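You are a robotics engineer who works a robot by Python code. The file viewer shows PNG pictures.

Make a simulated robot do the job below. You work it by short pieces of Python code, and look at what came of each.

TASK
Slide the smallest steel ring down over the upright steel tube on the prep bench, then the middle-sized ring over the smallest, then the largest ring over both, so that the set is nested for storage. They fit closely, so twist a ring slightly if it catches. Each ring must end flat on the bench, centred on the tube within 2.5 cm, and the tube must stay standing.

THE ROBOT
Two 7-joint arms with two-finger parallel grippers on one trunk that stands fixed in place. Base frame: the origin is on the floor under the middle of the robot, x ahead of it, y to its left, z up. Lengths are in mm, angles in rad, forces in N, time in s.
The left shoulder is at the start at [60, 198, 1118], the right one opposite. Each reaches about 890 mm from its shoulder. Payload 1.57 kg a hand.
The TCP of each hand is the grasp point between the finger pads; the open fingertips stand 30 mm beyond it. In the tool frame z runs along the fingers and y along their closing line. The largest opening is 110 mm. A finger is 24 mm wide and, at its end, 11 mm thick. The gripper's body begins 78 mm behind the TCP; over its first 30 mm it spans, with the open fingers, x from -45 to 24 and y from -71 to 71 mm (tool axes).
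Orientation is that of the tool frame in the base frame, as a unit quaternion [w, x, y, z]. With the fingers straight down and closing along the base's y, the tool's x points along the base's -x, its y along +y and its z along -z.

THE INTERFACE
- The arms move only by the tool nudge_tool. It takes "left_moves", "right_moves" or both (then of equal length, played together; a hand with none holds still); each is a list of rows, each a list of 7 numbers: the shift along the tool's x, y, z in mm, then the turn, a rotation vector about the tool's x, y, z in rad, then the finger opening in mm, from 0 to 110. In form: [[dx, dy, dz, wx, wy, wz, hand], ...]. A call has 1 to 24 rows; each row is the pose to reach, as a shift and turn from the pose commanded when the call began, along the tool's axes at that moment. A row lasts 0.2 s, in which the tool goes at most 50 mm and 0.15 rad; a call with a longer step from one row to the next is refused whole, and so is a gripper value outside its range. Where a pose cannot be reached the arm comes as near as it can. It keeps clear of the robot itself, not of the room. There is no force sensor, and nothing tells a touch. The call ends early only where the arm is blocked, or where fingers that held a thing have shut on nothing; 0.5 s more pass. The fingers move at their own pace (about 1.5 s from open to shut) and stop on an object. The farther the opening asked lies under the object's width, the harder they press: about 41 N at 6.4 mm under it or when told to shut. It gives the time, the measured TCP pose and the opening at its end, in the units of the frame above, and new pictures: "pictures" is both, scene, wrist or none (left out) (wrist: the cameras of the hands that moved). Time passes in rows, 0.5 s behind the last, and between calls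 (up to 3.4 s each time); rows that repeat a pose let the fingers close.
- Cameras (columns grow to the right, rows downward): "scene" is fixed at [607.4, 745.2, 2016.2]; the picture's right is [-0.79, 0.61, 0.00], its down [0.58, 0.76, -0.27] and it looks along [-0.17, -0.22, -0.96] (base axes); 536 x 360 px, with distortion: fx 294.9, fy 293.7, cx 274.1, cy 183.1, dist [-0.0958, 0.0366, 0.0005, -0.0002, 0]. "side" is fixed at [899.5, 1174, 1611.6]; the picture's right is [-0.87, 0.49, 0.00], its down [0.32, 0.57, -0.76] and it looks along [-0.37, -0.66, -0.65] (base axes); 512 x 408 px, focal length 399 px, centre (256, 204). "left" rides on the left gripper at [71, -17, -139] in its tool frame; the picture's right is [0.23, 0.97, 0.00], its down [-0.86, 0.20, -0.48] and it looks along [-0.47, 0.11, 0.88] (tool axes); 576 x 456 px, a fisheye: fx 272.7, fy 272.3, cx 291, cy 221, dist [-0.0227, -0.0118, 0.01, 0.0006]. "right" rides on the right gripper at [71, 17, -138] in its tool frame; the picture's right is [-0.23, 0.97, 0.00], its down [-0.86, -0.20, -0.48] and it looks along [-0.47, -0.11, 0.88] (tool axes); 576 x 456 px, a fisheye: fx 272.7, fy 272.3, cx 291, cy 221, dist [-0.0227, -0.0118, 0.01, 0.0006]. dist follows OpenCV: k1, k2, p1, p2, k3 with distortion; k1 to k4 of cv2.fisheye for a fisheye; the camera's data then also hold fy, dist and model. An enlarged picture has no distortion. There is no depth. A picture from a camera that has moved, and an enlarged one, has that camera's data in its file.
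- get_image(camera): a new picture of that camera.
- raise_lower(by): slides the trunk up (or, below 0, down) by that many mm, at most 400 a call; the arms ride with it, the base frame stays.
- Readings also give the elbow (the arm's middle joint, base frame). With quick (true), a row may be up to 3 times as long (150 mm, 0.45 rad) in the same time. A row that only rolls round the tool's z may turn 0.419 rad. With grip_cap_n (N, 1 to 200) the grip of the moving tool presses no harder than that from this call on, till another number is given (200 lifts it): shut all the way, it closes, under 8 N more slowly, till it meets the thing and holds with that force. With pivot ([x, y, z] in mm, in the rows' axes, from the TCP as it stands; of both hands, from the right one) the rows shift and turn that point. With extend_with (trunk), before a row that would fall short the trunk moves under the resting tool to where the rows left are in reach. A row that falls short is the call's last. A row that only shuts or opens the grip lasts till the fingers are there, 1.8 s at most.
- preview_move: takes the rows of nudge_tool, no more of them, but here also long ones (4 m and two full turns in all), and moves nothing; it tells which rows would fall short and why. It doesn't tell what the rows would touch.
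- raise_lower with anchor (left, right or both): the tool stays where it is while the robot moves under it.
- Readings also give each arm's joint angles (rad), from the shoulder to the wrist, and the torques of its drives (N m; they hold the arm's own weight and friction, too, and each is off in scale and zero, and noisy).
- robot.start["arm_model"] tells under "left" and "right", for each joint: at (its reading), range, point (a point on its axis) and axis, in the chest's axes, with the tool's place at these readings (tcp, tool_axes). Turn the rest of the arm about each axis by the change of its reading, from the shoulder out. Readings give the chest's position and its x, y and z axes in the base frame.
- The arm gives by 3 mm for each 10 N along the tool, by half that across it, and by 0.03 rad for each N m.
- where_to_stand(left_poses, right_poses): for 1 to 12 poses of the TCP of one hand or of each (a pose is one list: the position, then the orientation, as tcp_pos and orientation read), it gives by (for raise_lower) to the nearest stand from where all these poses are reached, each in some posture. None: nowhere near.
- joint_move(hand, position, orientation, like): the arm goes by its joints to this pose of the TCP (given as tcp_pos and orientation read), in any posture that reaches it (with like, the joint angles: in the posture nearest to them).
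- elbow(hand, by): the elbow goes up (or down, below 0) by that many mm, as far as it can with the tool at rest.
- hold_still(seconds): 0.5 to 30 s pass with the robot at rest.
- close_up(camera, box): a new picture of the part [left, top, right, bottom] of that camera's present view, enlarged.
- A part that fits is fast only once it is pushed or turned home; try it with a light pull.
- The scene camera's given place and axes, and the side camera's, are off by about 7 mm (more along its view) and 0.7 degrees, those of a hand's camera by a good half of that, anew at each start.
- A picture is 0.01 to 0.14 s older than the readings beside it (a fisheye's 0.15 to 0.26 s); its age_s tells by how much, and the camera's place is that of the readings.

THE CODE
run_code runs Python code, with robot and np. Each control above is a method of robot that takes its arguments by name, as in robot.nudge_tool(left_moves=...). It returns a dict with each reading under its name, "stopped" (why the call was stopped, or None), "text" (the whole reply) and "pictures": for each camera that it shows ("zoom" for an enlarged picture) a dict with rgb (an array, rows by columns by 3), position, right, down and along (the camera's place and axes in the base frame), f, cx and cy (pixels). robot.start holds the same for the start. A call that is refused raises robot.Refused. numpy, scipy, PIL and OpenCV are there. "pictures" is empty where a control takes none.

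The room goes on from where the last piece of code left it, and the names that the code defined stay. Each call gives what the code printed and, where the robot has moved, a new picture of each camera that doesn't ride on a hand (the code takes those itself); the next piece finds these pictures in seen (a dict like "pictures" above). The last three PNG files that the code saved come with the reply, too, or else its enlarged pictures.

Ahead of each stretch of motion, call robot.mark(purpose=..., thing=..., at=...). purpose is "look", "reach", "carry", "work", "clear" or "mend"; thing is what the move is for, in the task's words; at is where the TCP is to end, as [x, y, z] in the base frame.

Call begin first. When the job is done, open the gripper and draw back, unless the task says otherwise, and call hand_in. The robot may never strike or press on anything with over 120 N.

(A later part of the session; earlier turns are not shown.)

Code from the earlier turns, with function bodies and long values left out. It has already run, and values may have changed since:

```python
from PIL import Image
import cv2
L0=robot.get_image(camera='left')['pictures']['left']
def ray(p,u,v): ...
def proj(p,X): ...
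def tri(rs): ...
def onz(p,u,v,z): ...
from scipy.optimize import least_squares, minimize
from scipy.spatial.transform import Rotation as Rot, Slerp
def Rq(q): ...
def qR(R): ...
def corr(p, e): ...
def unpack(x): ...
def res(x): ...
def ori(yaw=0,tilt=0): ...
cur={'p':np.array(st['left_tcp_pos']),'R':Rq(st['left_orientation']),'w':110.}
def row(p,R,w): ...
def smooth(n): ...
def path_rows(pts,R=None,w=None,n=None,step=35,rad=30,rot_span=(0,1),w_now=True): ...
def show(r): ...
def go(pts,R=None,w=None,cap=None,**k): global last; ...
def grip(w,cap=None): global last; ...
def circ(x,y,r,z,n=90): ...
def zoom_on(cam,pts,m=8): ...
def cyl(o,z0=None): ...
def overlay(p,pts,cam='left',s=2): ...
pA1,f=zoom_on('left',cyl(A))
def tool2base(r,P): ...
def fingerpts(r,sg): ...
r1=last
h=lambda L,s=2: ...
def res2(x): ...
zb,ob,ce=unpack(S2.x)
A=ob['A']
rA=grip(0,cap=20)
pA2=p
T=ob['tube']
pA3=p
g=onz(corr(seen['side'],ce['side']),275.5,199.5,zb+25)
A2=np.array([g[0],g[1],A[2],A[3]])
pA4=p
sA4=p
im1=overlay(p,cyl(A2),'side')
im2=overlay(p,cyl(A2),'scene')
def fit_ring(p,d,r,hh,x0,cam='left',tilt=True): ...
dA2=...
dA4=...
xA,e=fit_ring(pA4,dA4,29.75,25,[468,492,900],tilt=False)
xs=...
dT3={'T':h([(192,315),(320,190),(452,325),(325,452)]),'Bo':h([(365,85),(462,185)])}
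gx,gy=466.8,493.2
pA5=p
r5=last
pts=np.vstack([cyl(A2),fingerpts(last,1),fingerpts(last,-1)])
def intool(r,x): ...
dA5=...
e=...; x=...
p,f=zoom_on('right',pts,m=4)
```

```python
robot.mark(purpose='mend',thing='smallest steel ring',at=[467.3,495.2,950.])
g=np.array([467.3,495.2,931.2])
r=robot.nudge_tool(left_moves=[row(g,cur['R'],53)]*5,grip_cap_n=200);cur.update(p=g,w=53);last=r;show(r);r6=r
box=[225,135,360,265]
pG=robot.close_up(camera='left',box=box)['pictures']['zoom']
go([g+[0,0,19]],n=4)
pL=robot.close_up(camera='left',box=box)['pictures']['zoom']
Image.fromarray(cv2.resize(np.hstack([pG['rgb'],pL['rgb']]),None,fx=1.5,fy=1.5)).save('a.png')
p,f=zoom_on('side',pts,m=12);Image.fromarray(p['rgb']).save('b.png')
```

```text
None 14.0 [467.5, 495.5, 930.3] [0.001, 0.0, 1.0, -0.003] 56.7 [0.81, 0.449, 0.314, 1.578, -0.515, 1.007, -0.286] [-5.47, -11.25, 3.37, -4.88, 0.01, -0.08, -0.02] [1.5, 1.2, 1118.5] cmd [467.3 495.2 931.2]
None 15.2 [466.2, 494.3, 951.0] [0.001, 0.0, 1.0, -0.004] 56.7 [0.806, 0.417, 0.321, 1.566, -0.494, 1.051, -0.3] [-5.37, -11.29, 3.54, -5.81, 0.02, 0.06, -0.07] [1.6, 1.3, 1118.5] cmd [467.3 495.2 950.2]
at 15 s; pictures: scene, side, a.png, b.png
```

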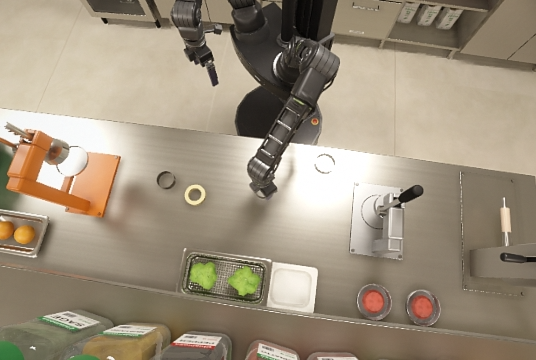

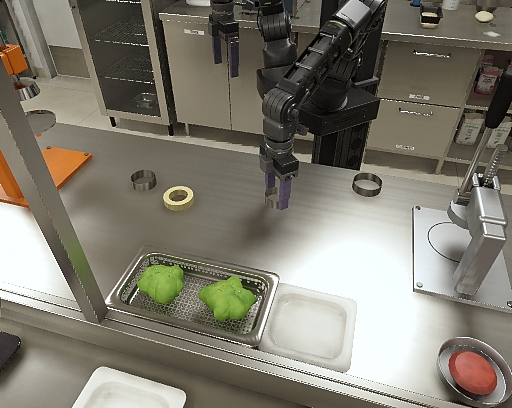

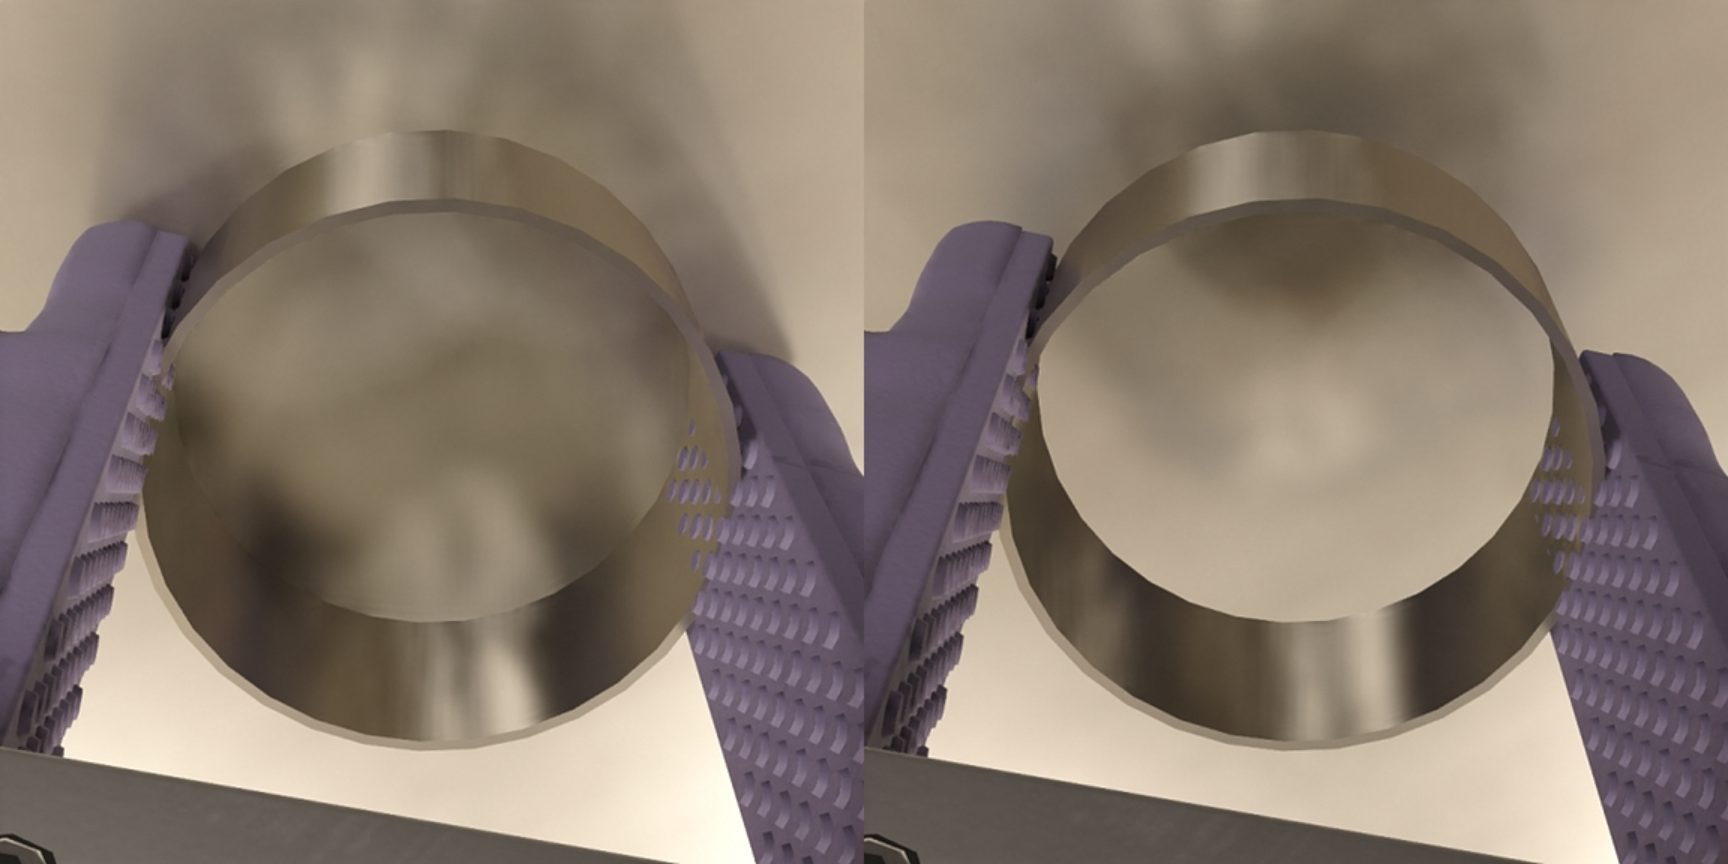

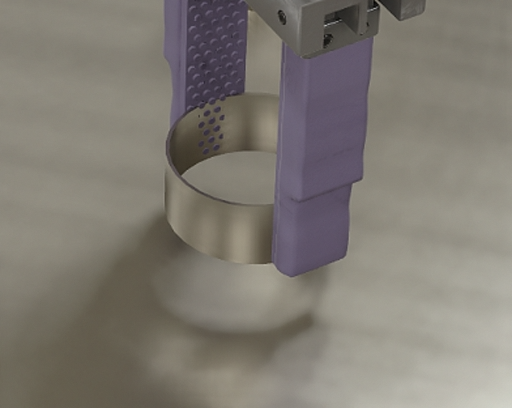

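```python
tx,ty=388.3,370.0
robot.mark(purpose='carry',thing='smallest steel ring',at=[tx,ty,931.])
go([[cur['p'][0],cur['p'][1],1026],[tx,ty,1022]],rad=50,step=28)
pH=np.array(last['left_tcp_pos'])
pts=np.vstack([cyl([pH[0],pH[1],A[2],A[3]],pH[2]-33),cyl(T)])
p,f=zoom_on('left',pts);pA7=p;r7=last
Image.fromarray(overlay(p,pts)).save('a.png')
p,f=zoom_on('side',pts);Image.fromarray(overlay(p,pts,'side')).save('b.png')
```

```text
None 17.9 [387.2, 368.6, 1020.8] [0.001, 0.0, 1.0, -0.002] 56.7 [0.716, -0.033, 0.382, 2.053, -0.367, 1.031, -0.157] [-4.11, -6.72, 2.69, -5.61, 0.03, -0.04, -0.05] [1.2, 0.9, 1118.5] cmd [ 388.3  370.  1022. ]
at 18 s; pictures: scene, side, a.png, b.png
```

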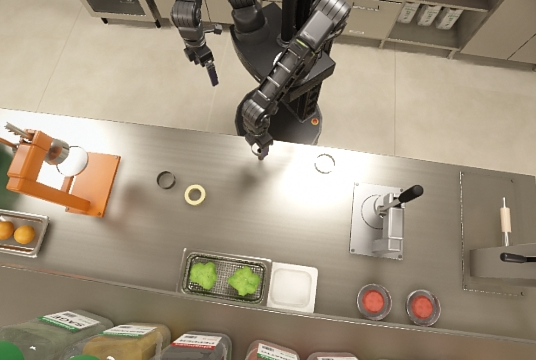

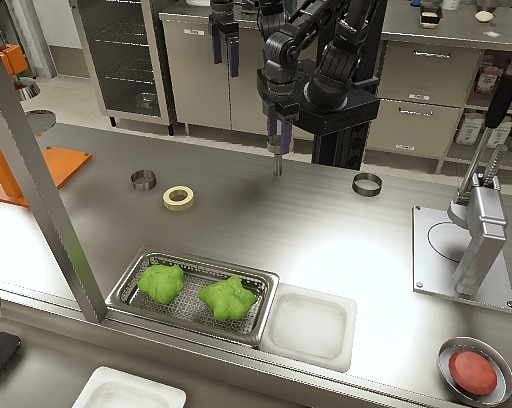

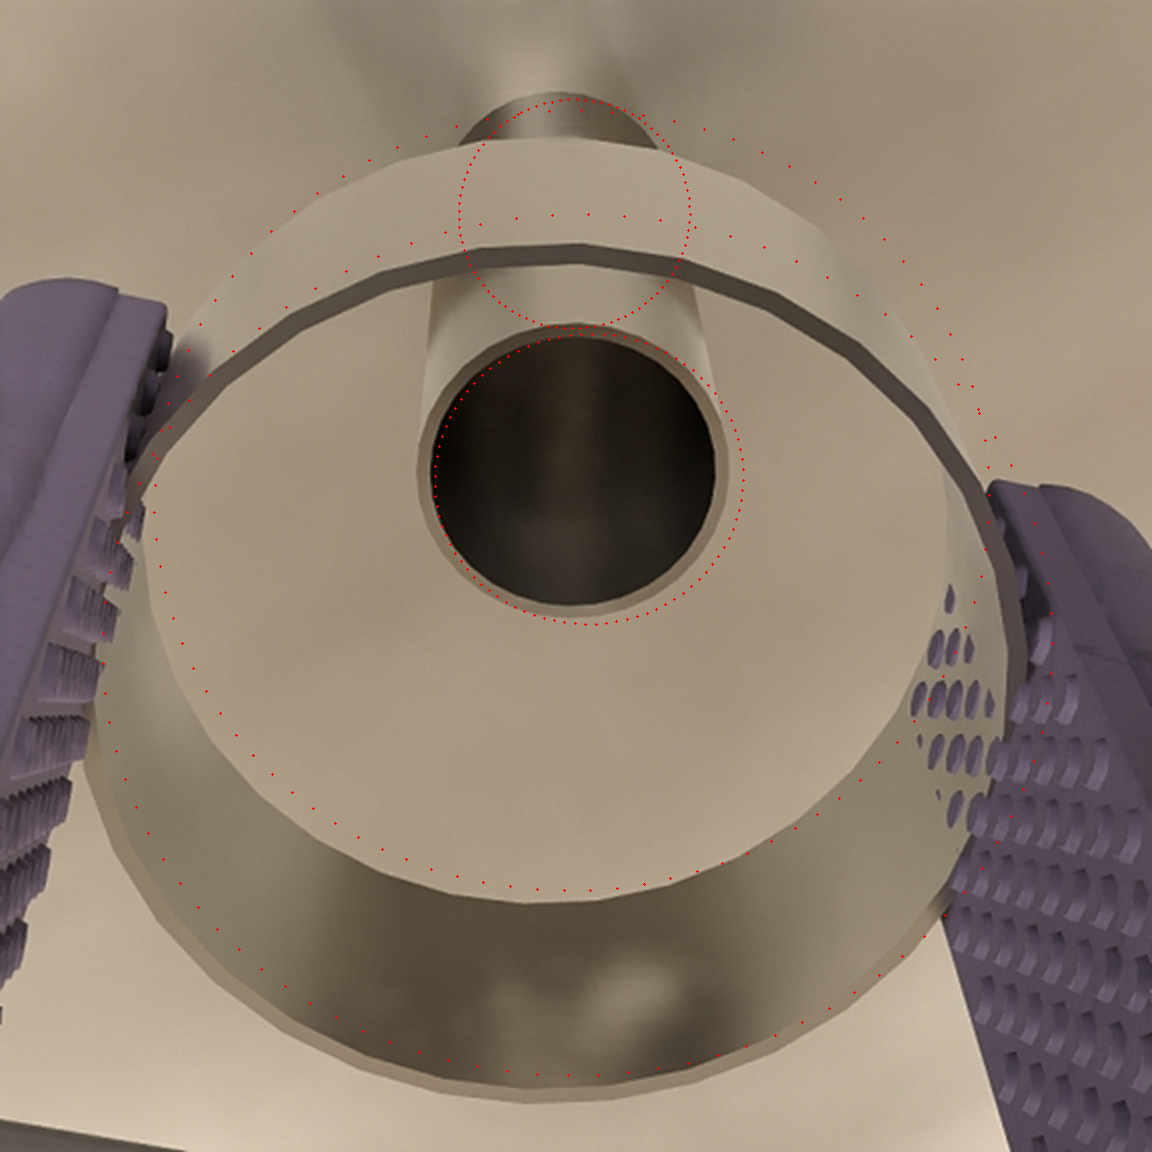

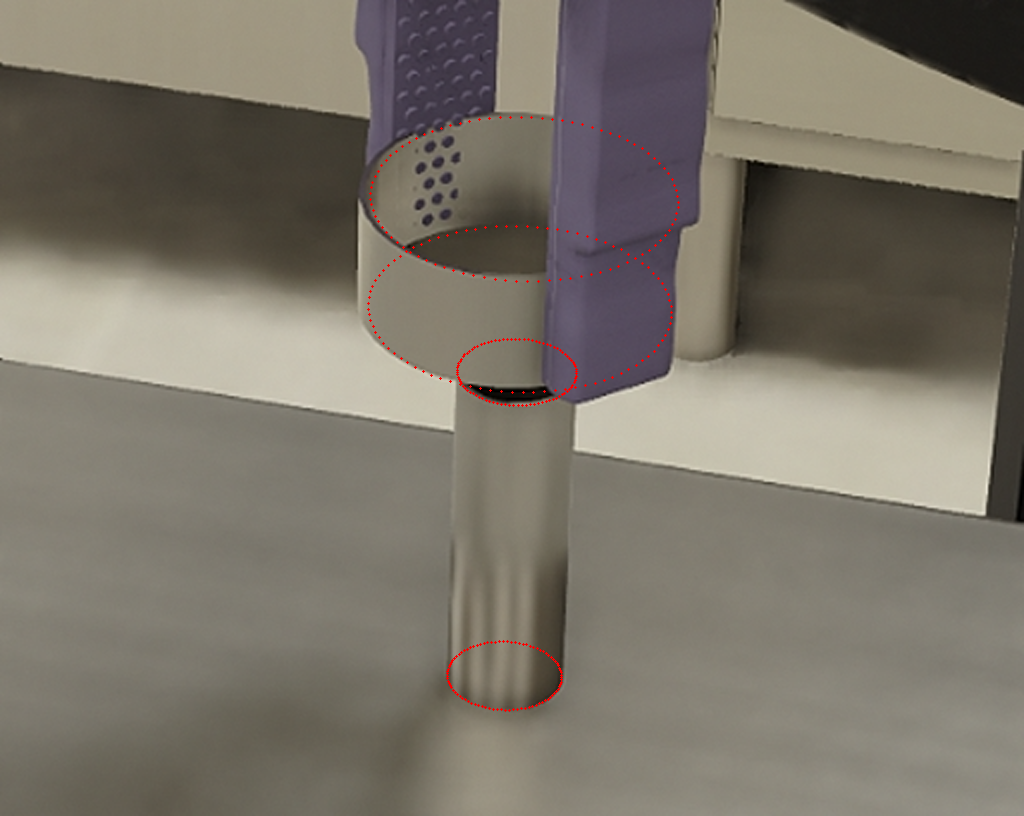

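```python
dA7={'T':h([(583,243),(1026,660),(525,1104),(83,763),(290,314),(862,339),(211,983),(849,1011)]),'Bo':h([(575,137),(398,161),(744,181)]),'Bi':h([(525,904),(803,814),(315,841)])}
x,e=fit_ring(pA7,dA7,29.75,25,[387,369,988]);print(x,e,intool(r7,x))
dT7={'T':h([(416,470),(575,322),(730,470),(572,618)]),'Bo':h([(558,91),(480,122),(638,122)])}
print(fit_ring(pA7,dT7,11.8,74.6,[388,370,900],tilt=False))
robot.mark(purpose='carry',thing='smallest steel ring',at=[tx-0.8,ty+0.7,931.2])
r8=go([[tx-0.8,ty+0.7,931.2]],n=9)
p8=robot.close_up(camera='left',box=box)['pictures']['zoom']
pts=np.vstack([cyl([tx,ty,A[2],A[3]]),cyl(T)])
p,f=zoom_on('side',pts);Image.fromarray(overlay(p,pts,'side')).save('b.png')
Image.fromarray(overlay(p8,pts)).save('a.png')
```

```text
[388.805 366.887 989.83   -0.014  -0.009] 0.19108172616105534 [-1.543 -1.589 30.979]
(array([387.573, 368.811, 901.05 ,  -0.   ,  -0.   ]), np.float64(0.2410147706384116))
None 20.0 [387.0, 370.6, 931.4] [0.001, 0.0, 1.0, -0.001] 56.7 [0.724, 0.138, 0.33, 2.143, -0.522, 0.794, -0.044] [-4.45, -7.61, 2.77, -4.6, -0.09, -0.01, 0.0] [1.2, 0.9, 1118.6] cmd [387.5 370.7 931.2]
at 20 s; pictures: scene, side, b.png, a.png
```

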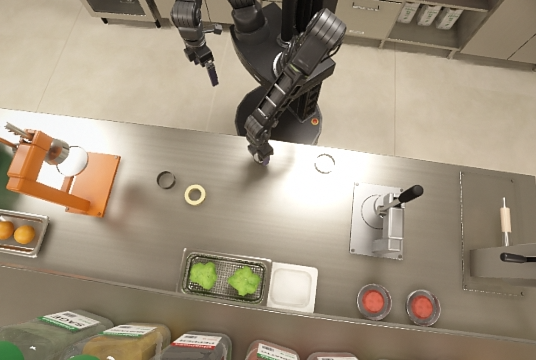

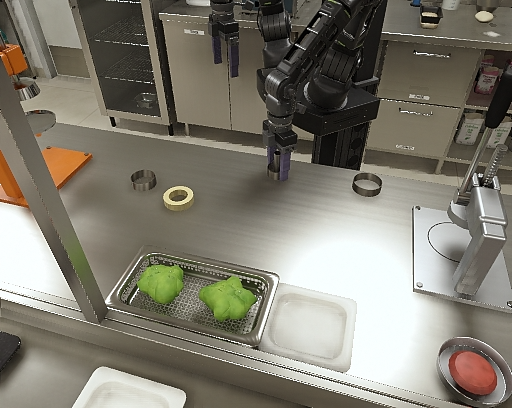

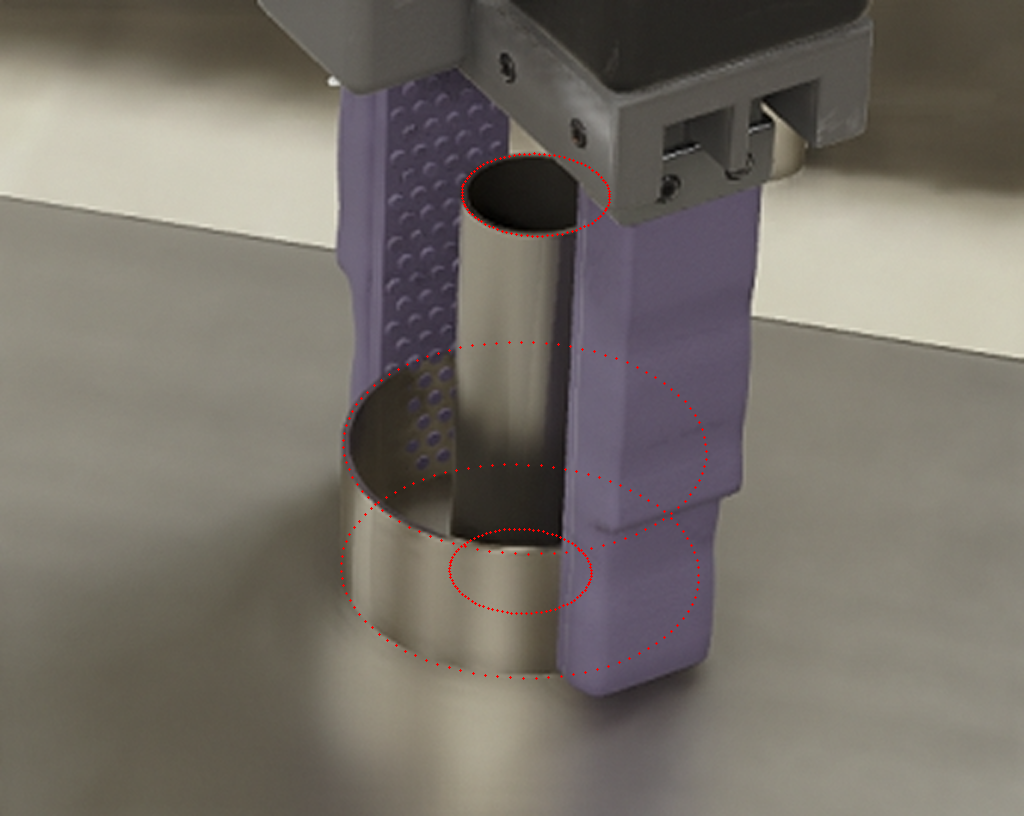

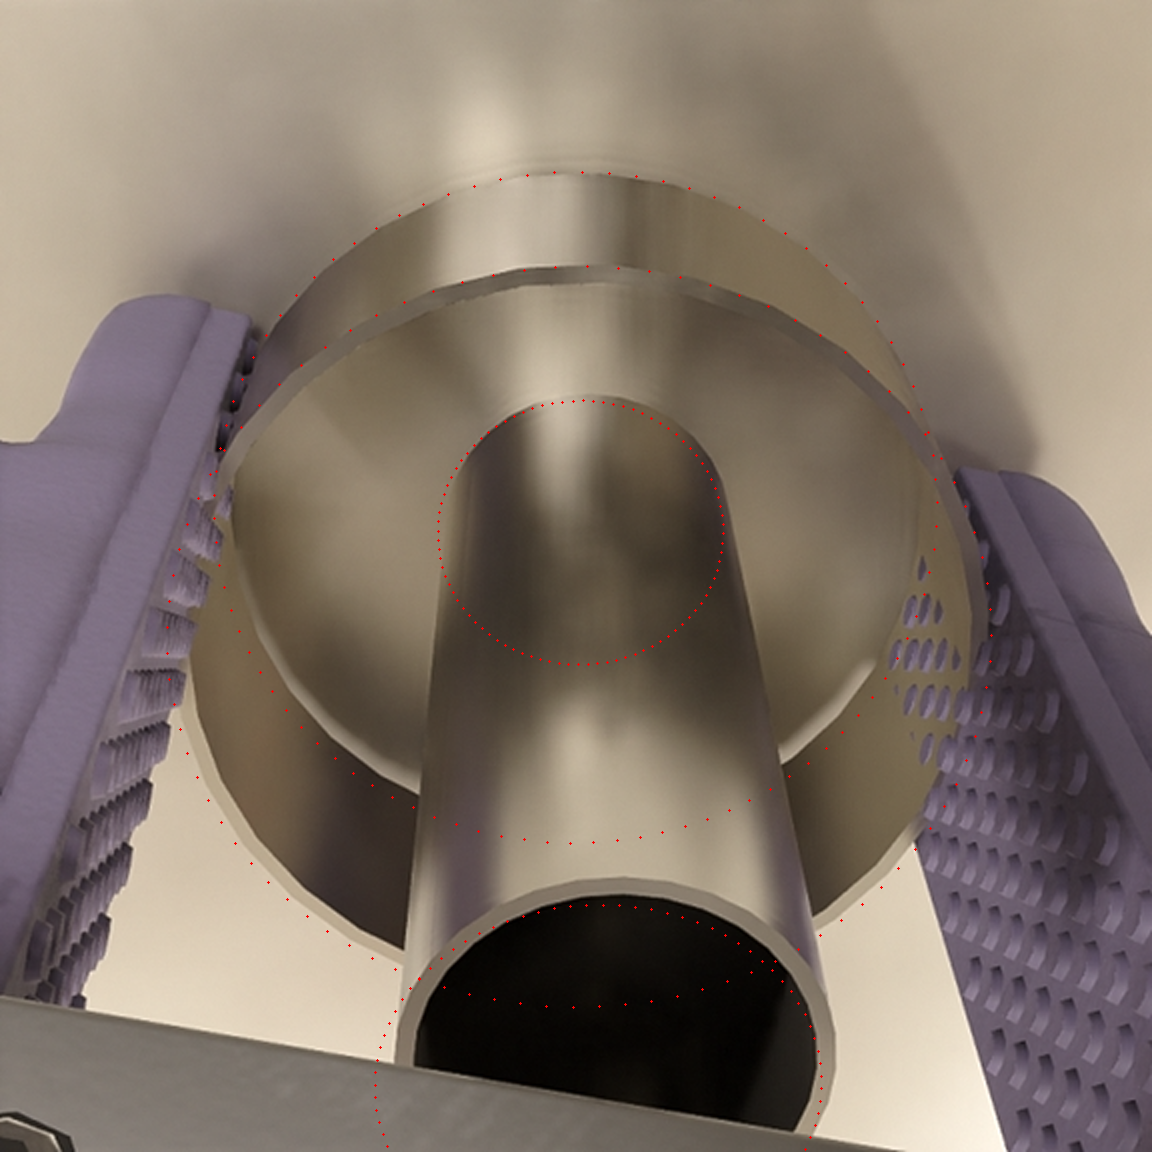

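```python
robot.mark(purpose='clear',thing='smallest steel ring',at=[387.5,370.7,930.2])
g=cur['p']+[0,0,-1]
r=robot.nudge_tool(left_moves=[row(g,cur['R'],90)]*3);cur.update(p=g,w=90);last=r;show(r);r9=r
p9=robot.close_up(camera='left',box=box)['pictures']['zoom']
B=ob['B'];RB=ori(0,20)
gB=np.array([B[0]-7.4,B[1],934.3])
way=[[g[0],g[1],1045],[gB[0]-20,gB[1]+6,1010],[gB[0],gB[1],975]]
rows,poses,_,_=path_rows(way,RB,90,rad=40,rot_span=(0.2,0.85),step=42)
print(poses)
pv=robot.preview_move(left_moves=rows)['text'];print(pv)
if 'every row' in pv and r['left_width']>85:
    robot.mark(purpose='reach',thing='middle-sized steel ring',at=[float(a) for a in gB])
    r10=go(way,RB,90,rad=40,rot_span=(0.2,0.85),step=42)
    pB1,f=zoom_on('left',cyl(B))
    Image.fromarray(overlay(pB1,cyl(B))).save('a.png')
    sA9,f=zoom_on('side',pts);Image.fromarray(overlay(sA9,pts,'side')).save('b.png')
Image.fromarray(overlay(p9,pts)).save('c.png')
```

```text
None 20.8 [385.7, 370.4, 931.8] [0.001, 0.0, 1.0, -0.001] 89.5 [0.724, 0.14, 0.328, 2.143, -0.524, 0.792, -0.044] [-4.61, -8.08, 2.89, -4.53, -0.05, -0.08, -0.05] [1.3, 0.9, 1118.5] cmd [387.5 370.7 930.2]
[[ 387.5    370.7    943.155]
 [ 387.5    370.7    961.505]
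 [ 387.5    370.7    984.974]
 [ 387.976  370.499 1013.086]
 [ 403.476  363.966 1038.592]
 [ 435.785  350.347 1039.898]
 [ 470.587  335.678 1036.221]
 [ 506.766  320.427 1032.399]
 [ 543.41   304.981 1028.527]
 [ 579.589  289.731 1024.704]
 [ 614.391  275.062 1021.027]
 [ 646.949  261.338 1017.587]
 [ 676.473  248.893 1014.468]
 [ 702.101  238.208 1010.165]
 [ 721.853  230.439 1000.551]
 [ 732.399  226.977  986.125]
 [ 738.756  225.07   975.   ]]
every row is in reach
None 24.7 [739.5, 223.9, 975.6] [0.172, 0.0, 0.985, -0.001] 89.5 [0.204, 0.946, 0.447, 0.981, -0.831, 1.026, 0.307] [-8.55, -13.81, 4.05, -4.89, -0.19, -0.44, -0.03] [2.1, 0.9, 1119.2] cmd [738.756 225.07  975.   ]
at 25 s; pictures: scene, side, a.png, b.png, c.png
```

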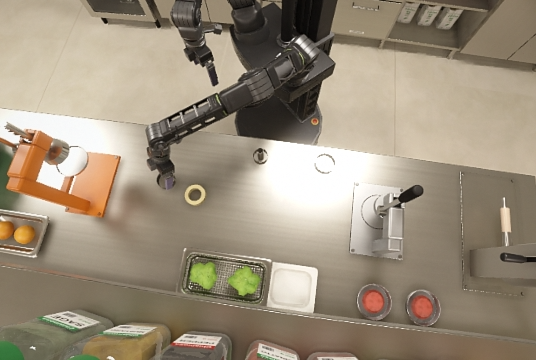

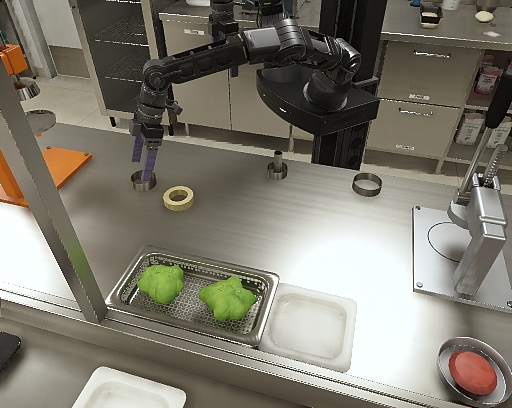

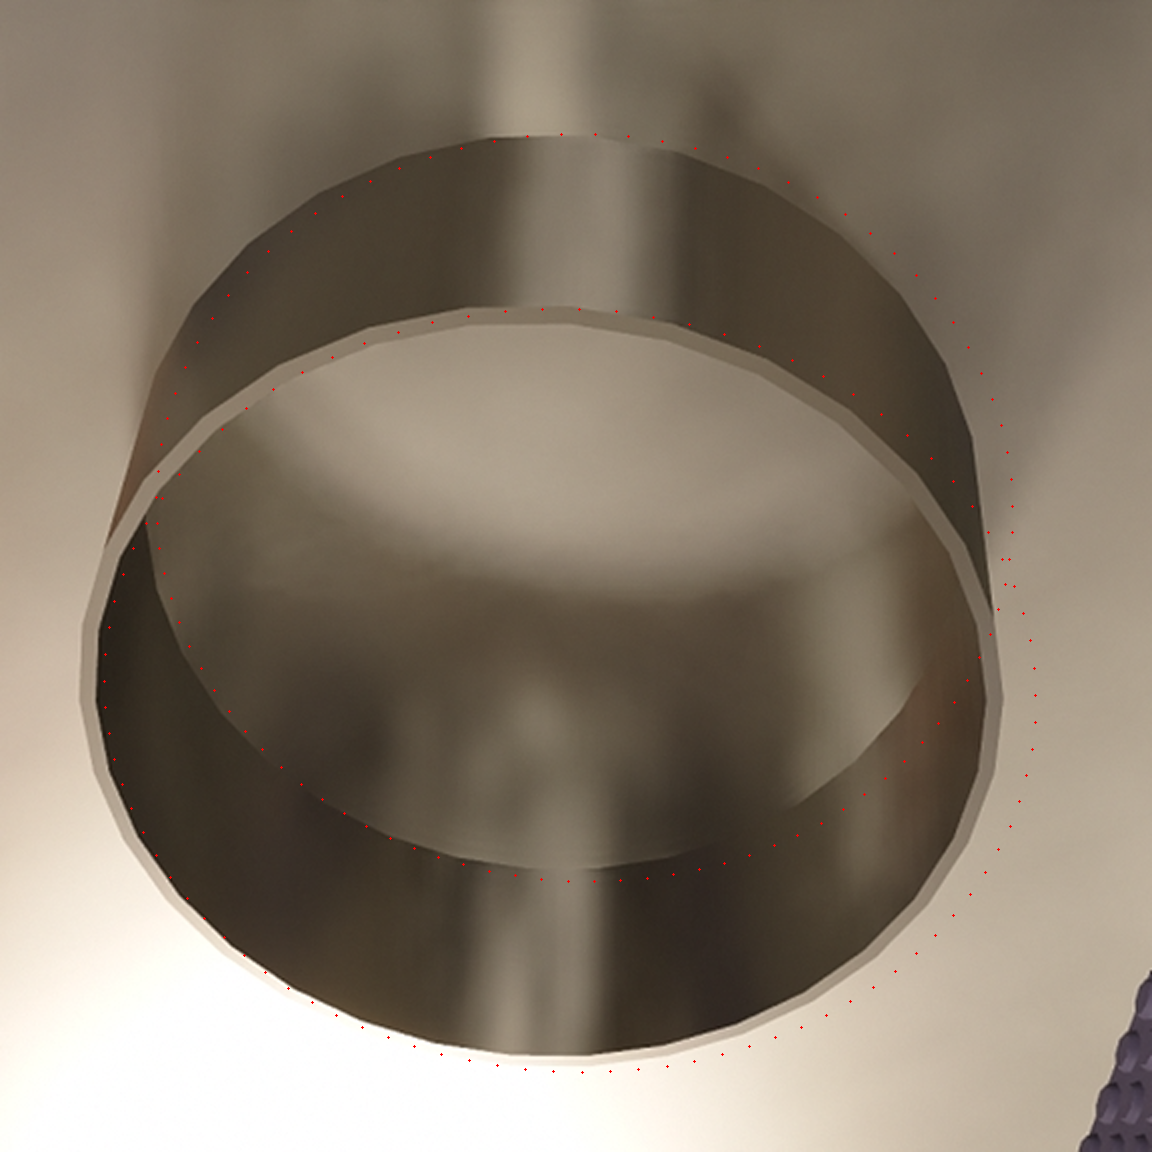

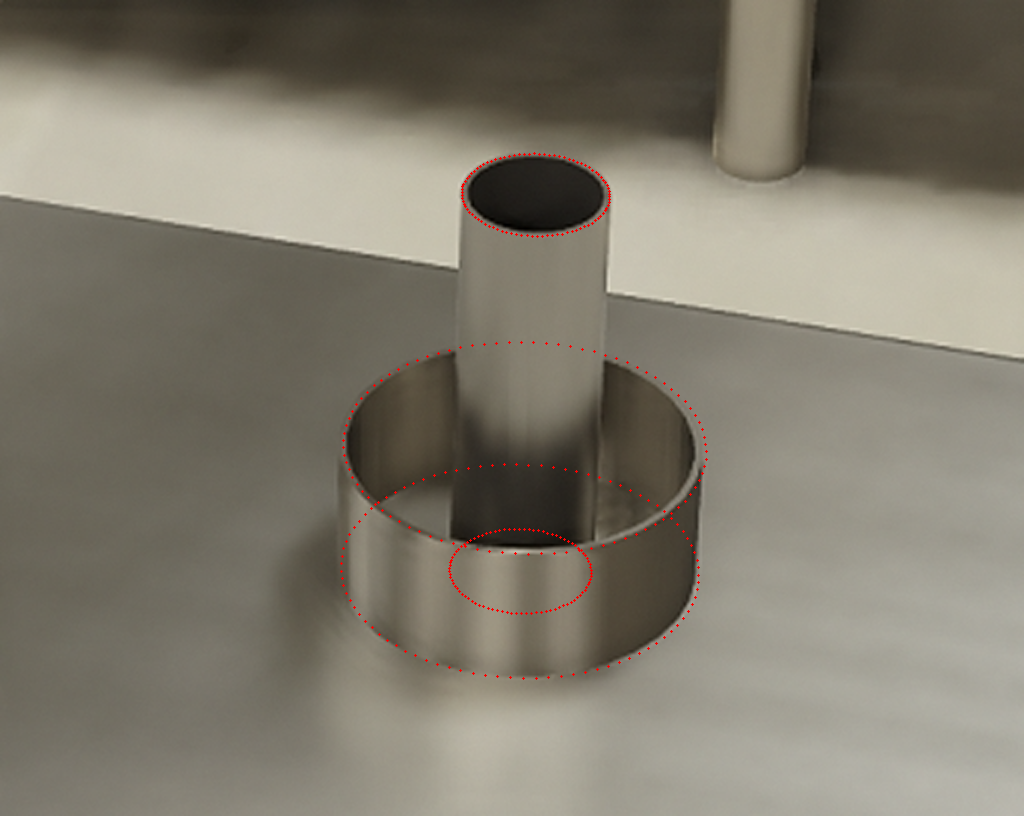

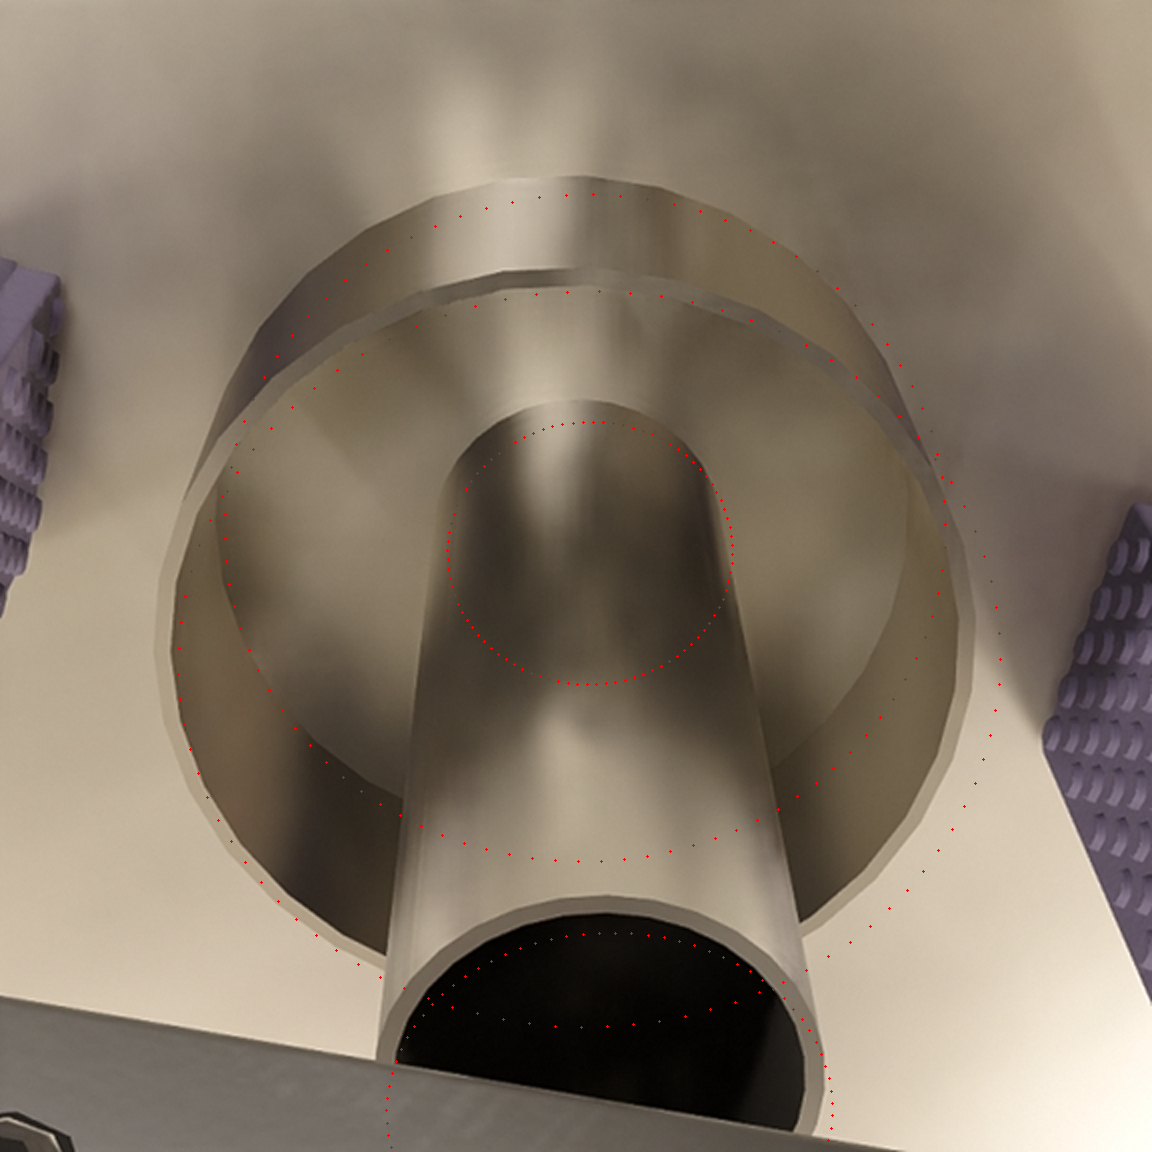

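```python
dB1={'T':h([(468,307),(575,306),(79,698),(1004,698),(590,1066),(203,415),(856,396),(873,959),(179,908),(278,365)]),'Bo':h([(490,137),(400,157),(248,243),(839,233),(946,362)])}
for rr in (34.5,34.75,35):
    x,e=fit_ring(pB1,dB1,rr,25,[746,225,900],tilt=False);print(x,e,intool(r10,x))
print(fit_ring(pB1,dB1,34.75,25,[746,225,900]))
dA9={'T':h([(588,267),(154,650),(976,630),(425,290),(503,271),(232,880),(873,875),(214,444)]),'Bo':h([(584,176),(435,198),(658,187),(260,327)])}
print(fit_ring(p9,dA9,29.75,25,[388,370,900],tilt=False))
```

```text
[746.938 223.099 898.355  -0.     -0.   ] 0.9915101336145824 [19.181 -0.646 75.196]
[747.722 223.222 897.285  -0.     -0.   ] 0.9692733618317959 [18.806 -0.521 76.469]
[748.507 223.345 896.215  -0.     -0.   ] 0.9469569049178048 [18.431 -0.396 77.741]
(array([748.247, 223.052, 896.919,  -0.014,  -0.016]), np.float64(0.5552068409013486))
(array([387.295, 367.606, 899.955,  -0.   ,  -0.   ]), np.float64(0.7433012333227076))
at 25 s; pictures: none, as the robot has not moved
```

```python
pc=corr(pB1,ce['left'])
for k,z in(('T',922.3),('Bo',897.3)):
    print(k,np.array([np.linalg.norm(onz(pc,u,v,z)[:2]-[747.72,223.22]) for u,v in dB1[k]]))
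gB=np.array([739.0,223.9,933.6])
robot.mark(purpose='reach',thing='middle-sized steel ring',at=[float(a) for a in gB])
r11=go([gB],n=5)
B2=np.array([747,223.2,34.75,25])
pts=np.vstack([cyl(B2),fingerpts(last,1),fingerpts(last,-1)])
pB2,f=zoom_on('left',cyl(B2),m=20)
Image.fromarray(overlay(pB2,pts)).save('a.png')
p,f=zoom_on('side',pts);Image.fromarray(overlay(p,pts,'side')).save('b.png')
```

```text
T [34.764 34.769 34.902 34.644 34.951 34.826 35.725 34.63  34.663 34.75 ]
Bo [34.547 34.572 34.727 34.465 34.518]
None 25.9 [740.4, 223.4, 933.8] [0.172, 0.0, 0.985, -0.001] 89.5 [0.216, 0.993, 0.415, 1.011, -0.846, 0.944, 0.33] [-8.95, -14.1, 4.42, -5.11, -0.17, -0.47, -0.06] [2.2, 0.9, 1119.1] cmd [739.  223.9 933.6]
at 26 s; pictures: scene, side, a.png, b.png
```

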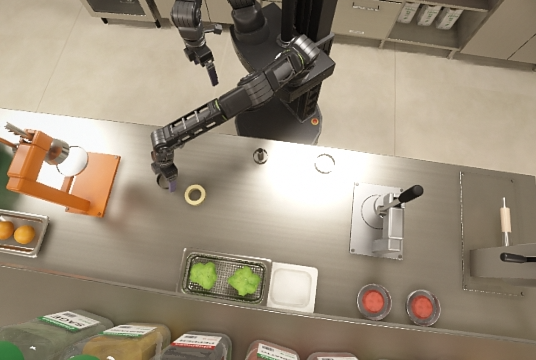

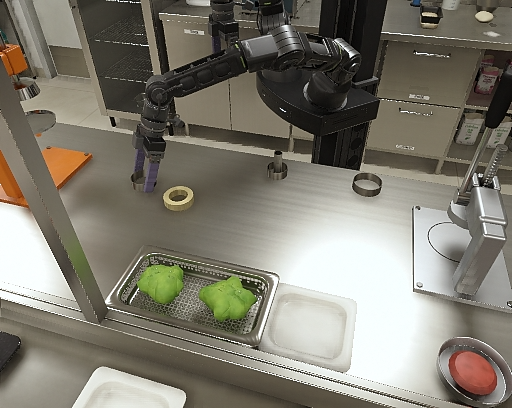

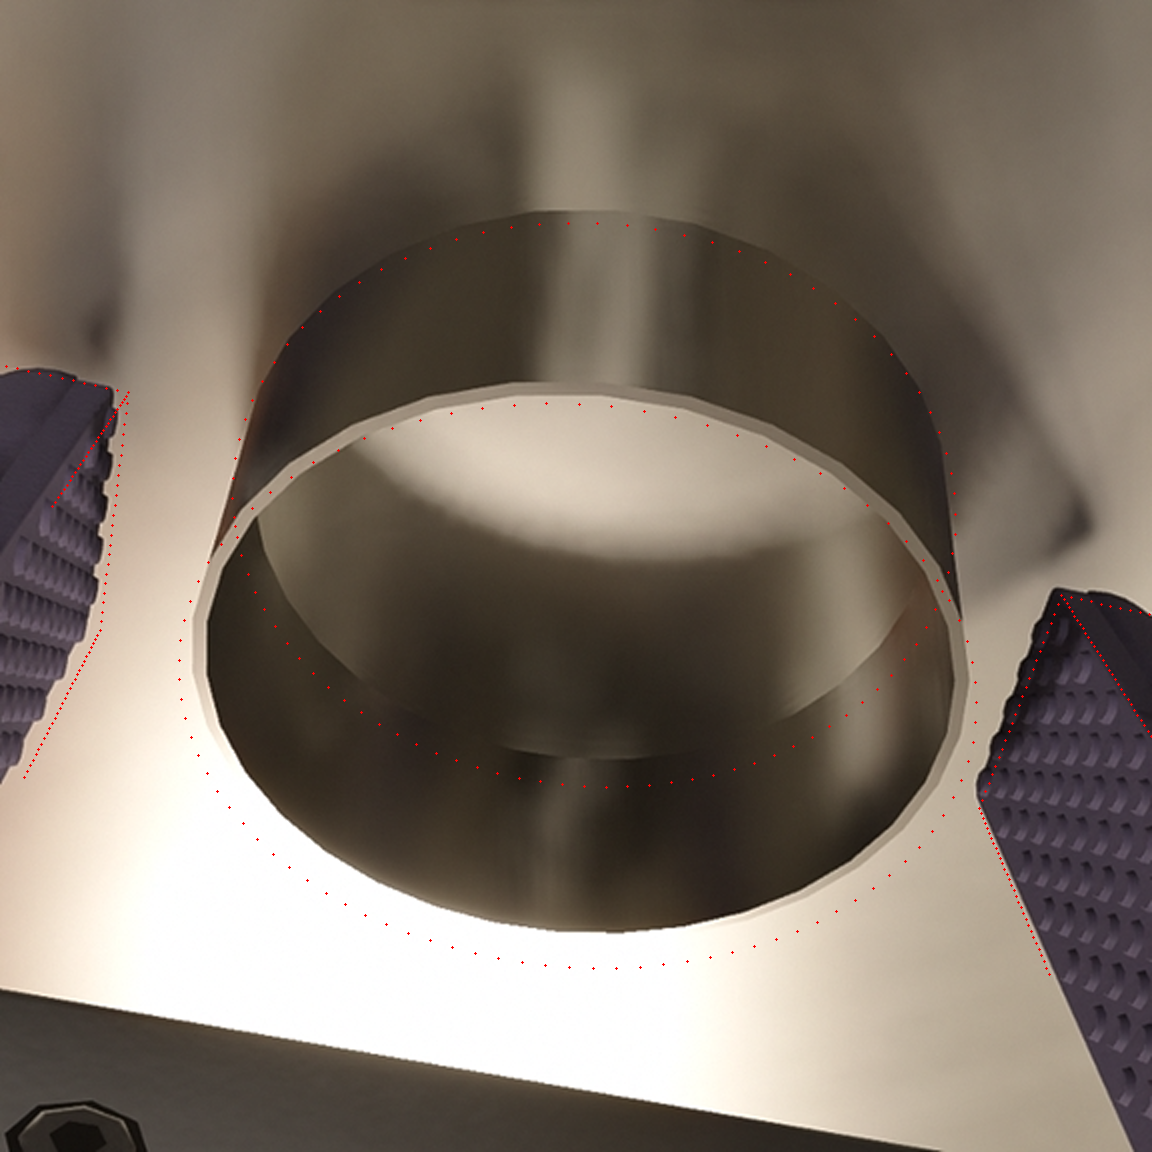

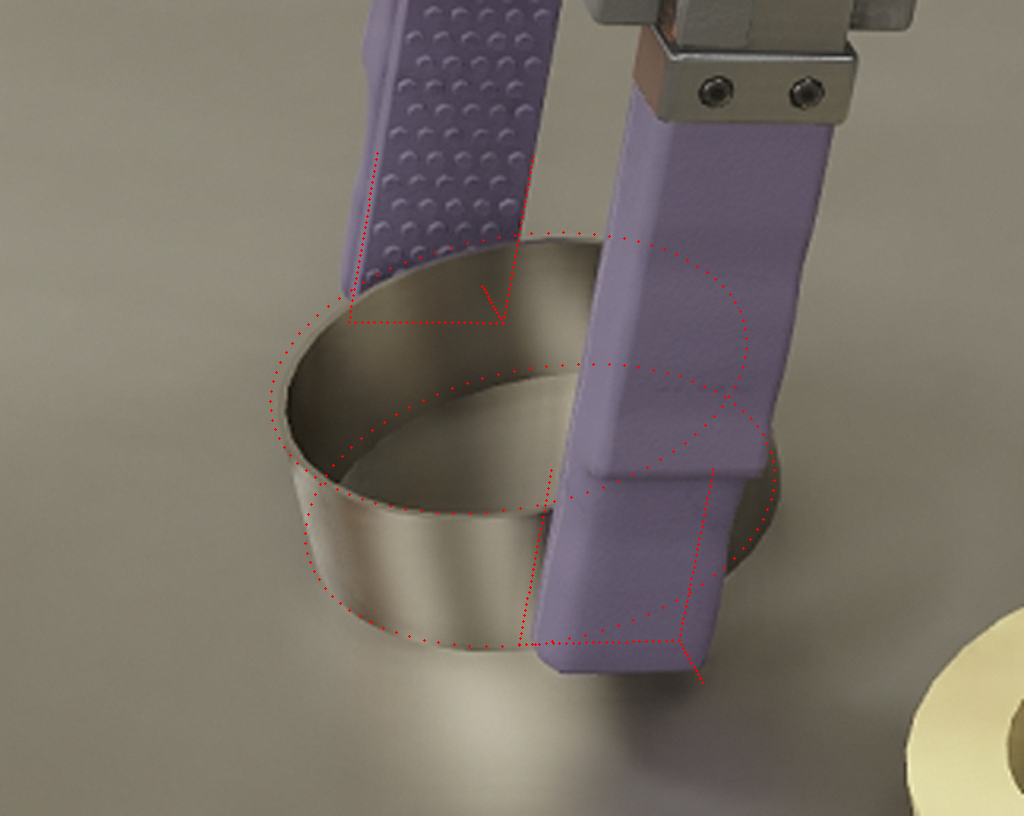

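```python
pairs=[(L0,robot.start),(pA1,r1),(pA2,rA),(pA5,r5),(pG,r6),(pA7,r7),(p8,r8),(p9,r9),(pB1,r10),(pB2,r11)]
Ps=[];Ms=[]
for p,r in pairs:
    Ri=Rq(r['left_orientation']).inv()
    Ps.append(intool(r,p['position']));Ms.append(Ri.apply(np.stack([p['right'],p['down'],p['along']])))
    print(Ps[-1],Ms[-1].ravel())
camP=np.mean(Ps,0);camM=Rot.from_matrix(np.mean(Ms,0)).as_matrix()
def toolpic(p,R=None):
    # picture with the TCP at the origin and the tool oriented by R
    R=Rot.identity() if R is None else R
    q=dict(p);q['position']=R.apply(camP);q['right'],q['down'],q['along']=R.apply(camM);return q
dB2={'T':h([(519,382),(605,381),(192,650),(969,680),(285,463),(850,466),(860,868),(694,396),(352,422),(946,775)]),'Ti':h([(607,932),(331,856)]),'Bo':h([(539,210),(694,222),(288,339),(880,332),(393,252)])}
for rr in (34.6,34.75):
    x,e=fit_ring(toolpic(pB2,RB),dB2,rr,24.8,[7,0,-34],tilt=False);print(x,e)
for p,w,uv in [(pB2,89.5,[(111,386),(1060,588),(976,792)]),(pA5,80.5,[(121,316),(1040,510),(956,738)]),(pA7,56.7,[(166,303),(995,479)])]:
    q=corr(toolpic(p),ce['left']);print(w/2,[onz(q,u/2,v/2,30) for u,v in uv])
q=corr(toolpic(pB2,RB),ce['left'])
c=RB.apply([12,45.3,30])
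for hh in (0,2,3,4,5): print(hh,2*proj(q,c-[0,0,2*hh]))
```

```text
[  71.4    -17.877 -138.265] [ 0.228  0.974 -0.001 -0.856  0.199 -0.477 -0.464  0.11   0.879]
[  69.379  -16.479 -139.329] [ 0.227  0.974 -0.    -0.854  0.199 -0.48  -0.468  0.109  0.877]
[  72.055  -17.9   -138.713] [ 0.227  0.974  0.001 -0.855  0.2   -0.478 -0.466  0.108  0.878]
[  70.454  -16.723 -138.253] [ 0.227  0.974 -0.    -0.855  0.199 -0.479 -0.466  0.109  0.878]
[  70.62   -18.341 -140.134] [ 0.226  0.974 -0.001 -0.856  0.198 -0.478 -0.465  0.109  0.878]
[  69.219  -17.562 -140.47 ] [ 0.227  0.974  0.003 -0.855  0.2   -0.478 -0.466  0.106  0.879]
[  69.423  -17.277 -138.605] [ 0.227  0.974 -0.    -0.854  0.199 -0.48  -0.467  0.11   0.878]
[  69.124  -17.876 -138.003] [ 0.23   0.973  0.002 -0.855  0.203 -0.477 -0.465  0.108  0.879]
[  70.071  -18.048 -138.296] [ 0.228  0.974  0.001 -0.855  0.2   -0.479 -0.466  0.108  0.878]
[  70.192  -17.949 -138.553] [ 0.23   0.973  0.    -0.853  0.202 -0.481 -0.468  0.111  0.877]
[  6.71   -0.048 -37.788   0.     -0.   ] 0.2632292422762248
[  7.173   0.026 -38.266   0.     -0.   ] 0.244512454001665
44.75 [array([ 12.745, -46.376,  30.   ]), array([12.968, 44.382, 30.   ]), array([-9.94 , 43.781, 30.   ])]
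40.25 [array([ 12.572, -41.609,  30.   ]), array([12.906, 39.499, 30.   ]), array([-10.496,  39.485,  30.   ])]
28.35 [array([ 12.748, -29.928,  30.   ]), array([12.92 , 27.711, 30.   ])]
0 [[1065.521  599.106]]
2 [[1060.907  571.567]]
3 [[1058.651  558.097]]
4 [[1056.426  544.821]]
5 [[1054.234  531.735]]
at 26 s; pictures: none, as the robot has not moved
```

```python
camP=camP+np.array([-1.25,1.1,0])
g=cur['p']+[0,1,-3]
robot.mark(purpose='reach',thing='middle-sized steel ring',at=[float(a) for a in g])
r=robot.nudge_tool(left_moves=[row(g,cur['R'],63)]*5);cur.update(p=g,w=63);last=r;show(r);r12=r;gB=g.copy()
boxB=[215,125,370,275]
pB3=robot.close_up(camera='left',box=boxB)['pictures']['zoom']
Image.fromarray(overlay(toolpic(pB3,RB),cyl([8.2,0,34.7,24.8],-34.6))).save('a.png')
```

```text
None 27.0 [740.6, 222.7, 931.5] [0.172, -0.001, 0.985, 0.0] 67.8 [0.218, 0.995, 0.412, 1.012, -0.848, 0.942, 0.332] [-9.1, -12.46, 3.68, -4.76, -0.13, -0.32, -0.03] [1.8, 0.9, 1119.2] cmd [739.  224.9 930.6]
at 27 s; pictures: scene, side, a.png
```

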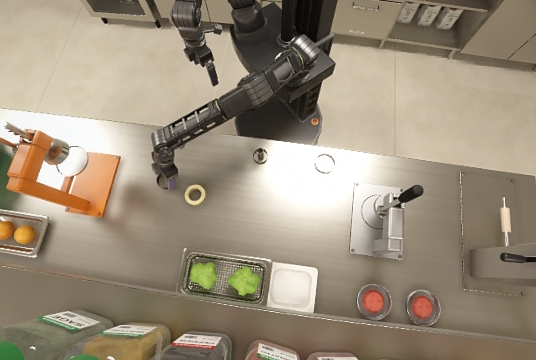

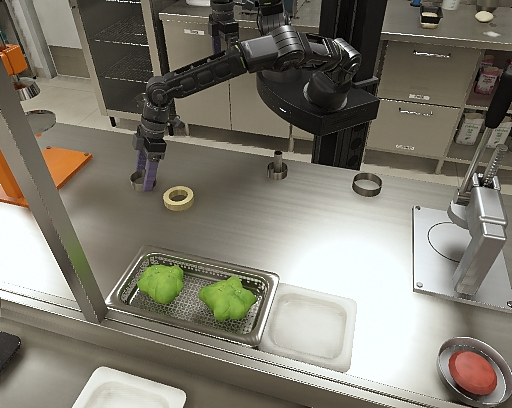

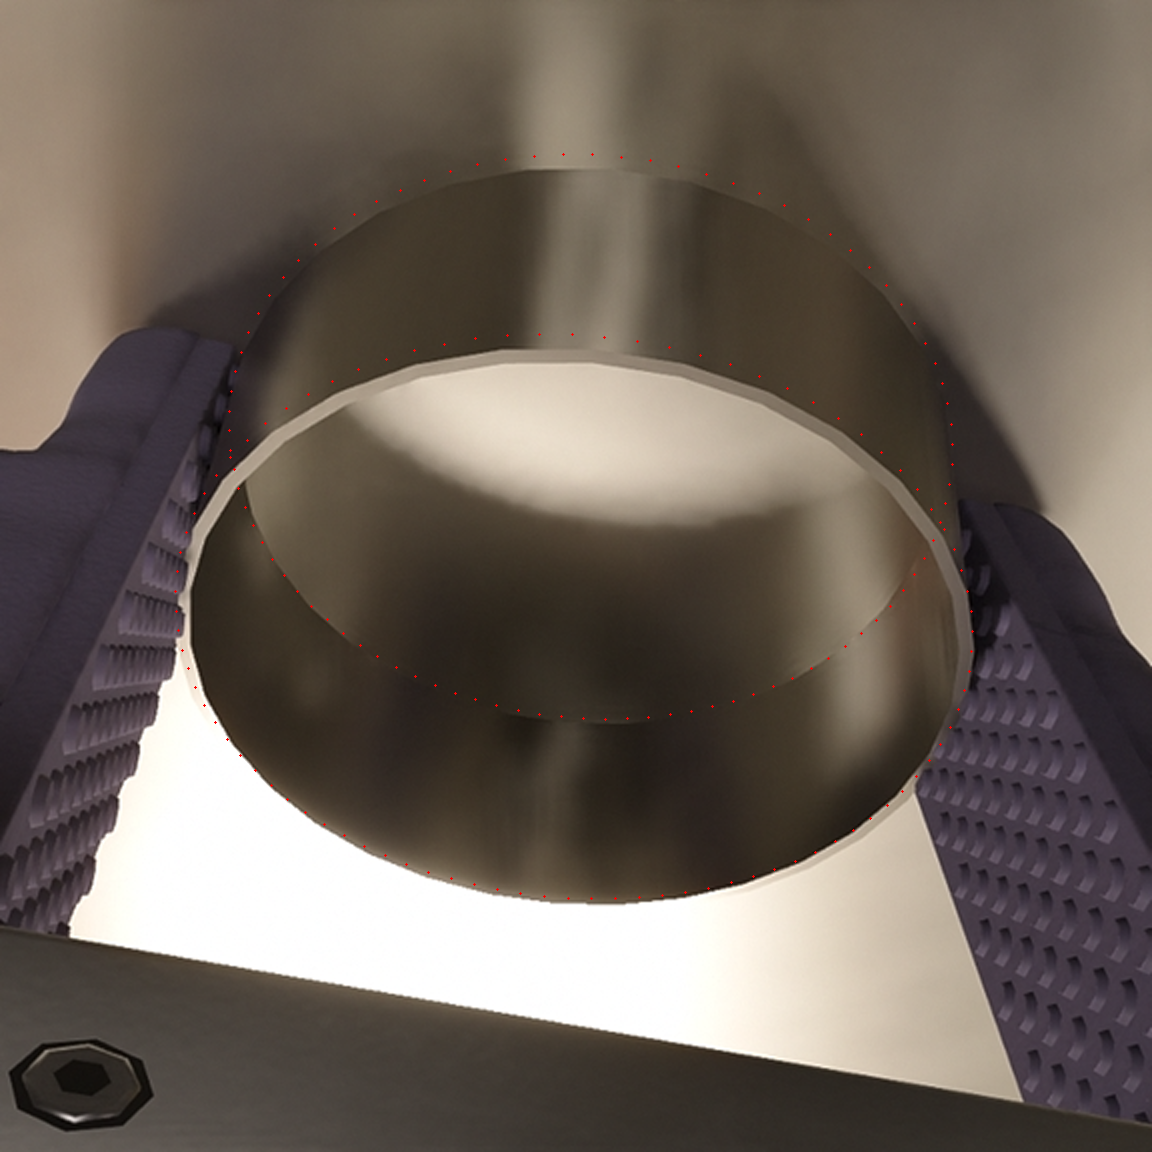

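```python
robot.mark(purpose='carry',thing='middle-sized steel ring',at=[379.5,369.5,934.])
go([gB+[0,0,28]],n=4)
pB4=robot.close_up(camera='left',box=boxB)['pictures']['zoom']
Image.fromarray(overlay(toolpic(pB4,RB),cyl([8.2,0,34.7,24.8],-34.6))).save('a.png')
```

```text
None 28.2 [739.0, 223.8, 958.8] [0.172, 0.0, 0.985, -0.001] 67.8 [0.206, 0.958, 0.422, 1.0, -0.826, 0.99, 0.314] [-9.47, -13.59, 4.37, -5.38, -0.13, -0.41, -0.04] [2.1, 0.9, 1119.1] cmd [739.  224.9 958.6]
at 28 s; pictures: scene, side, a.png
```

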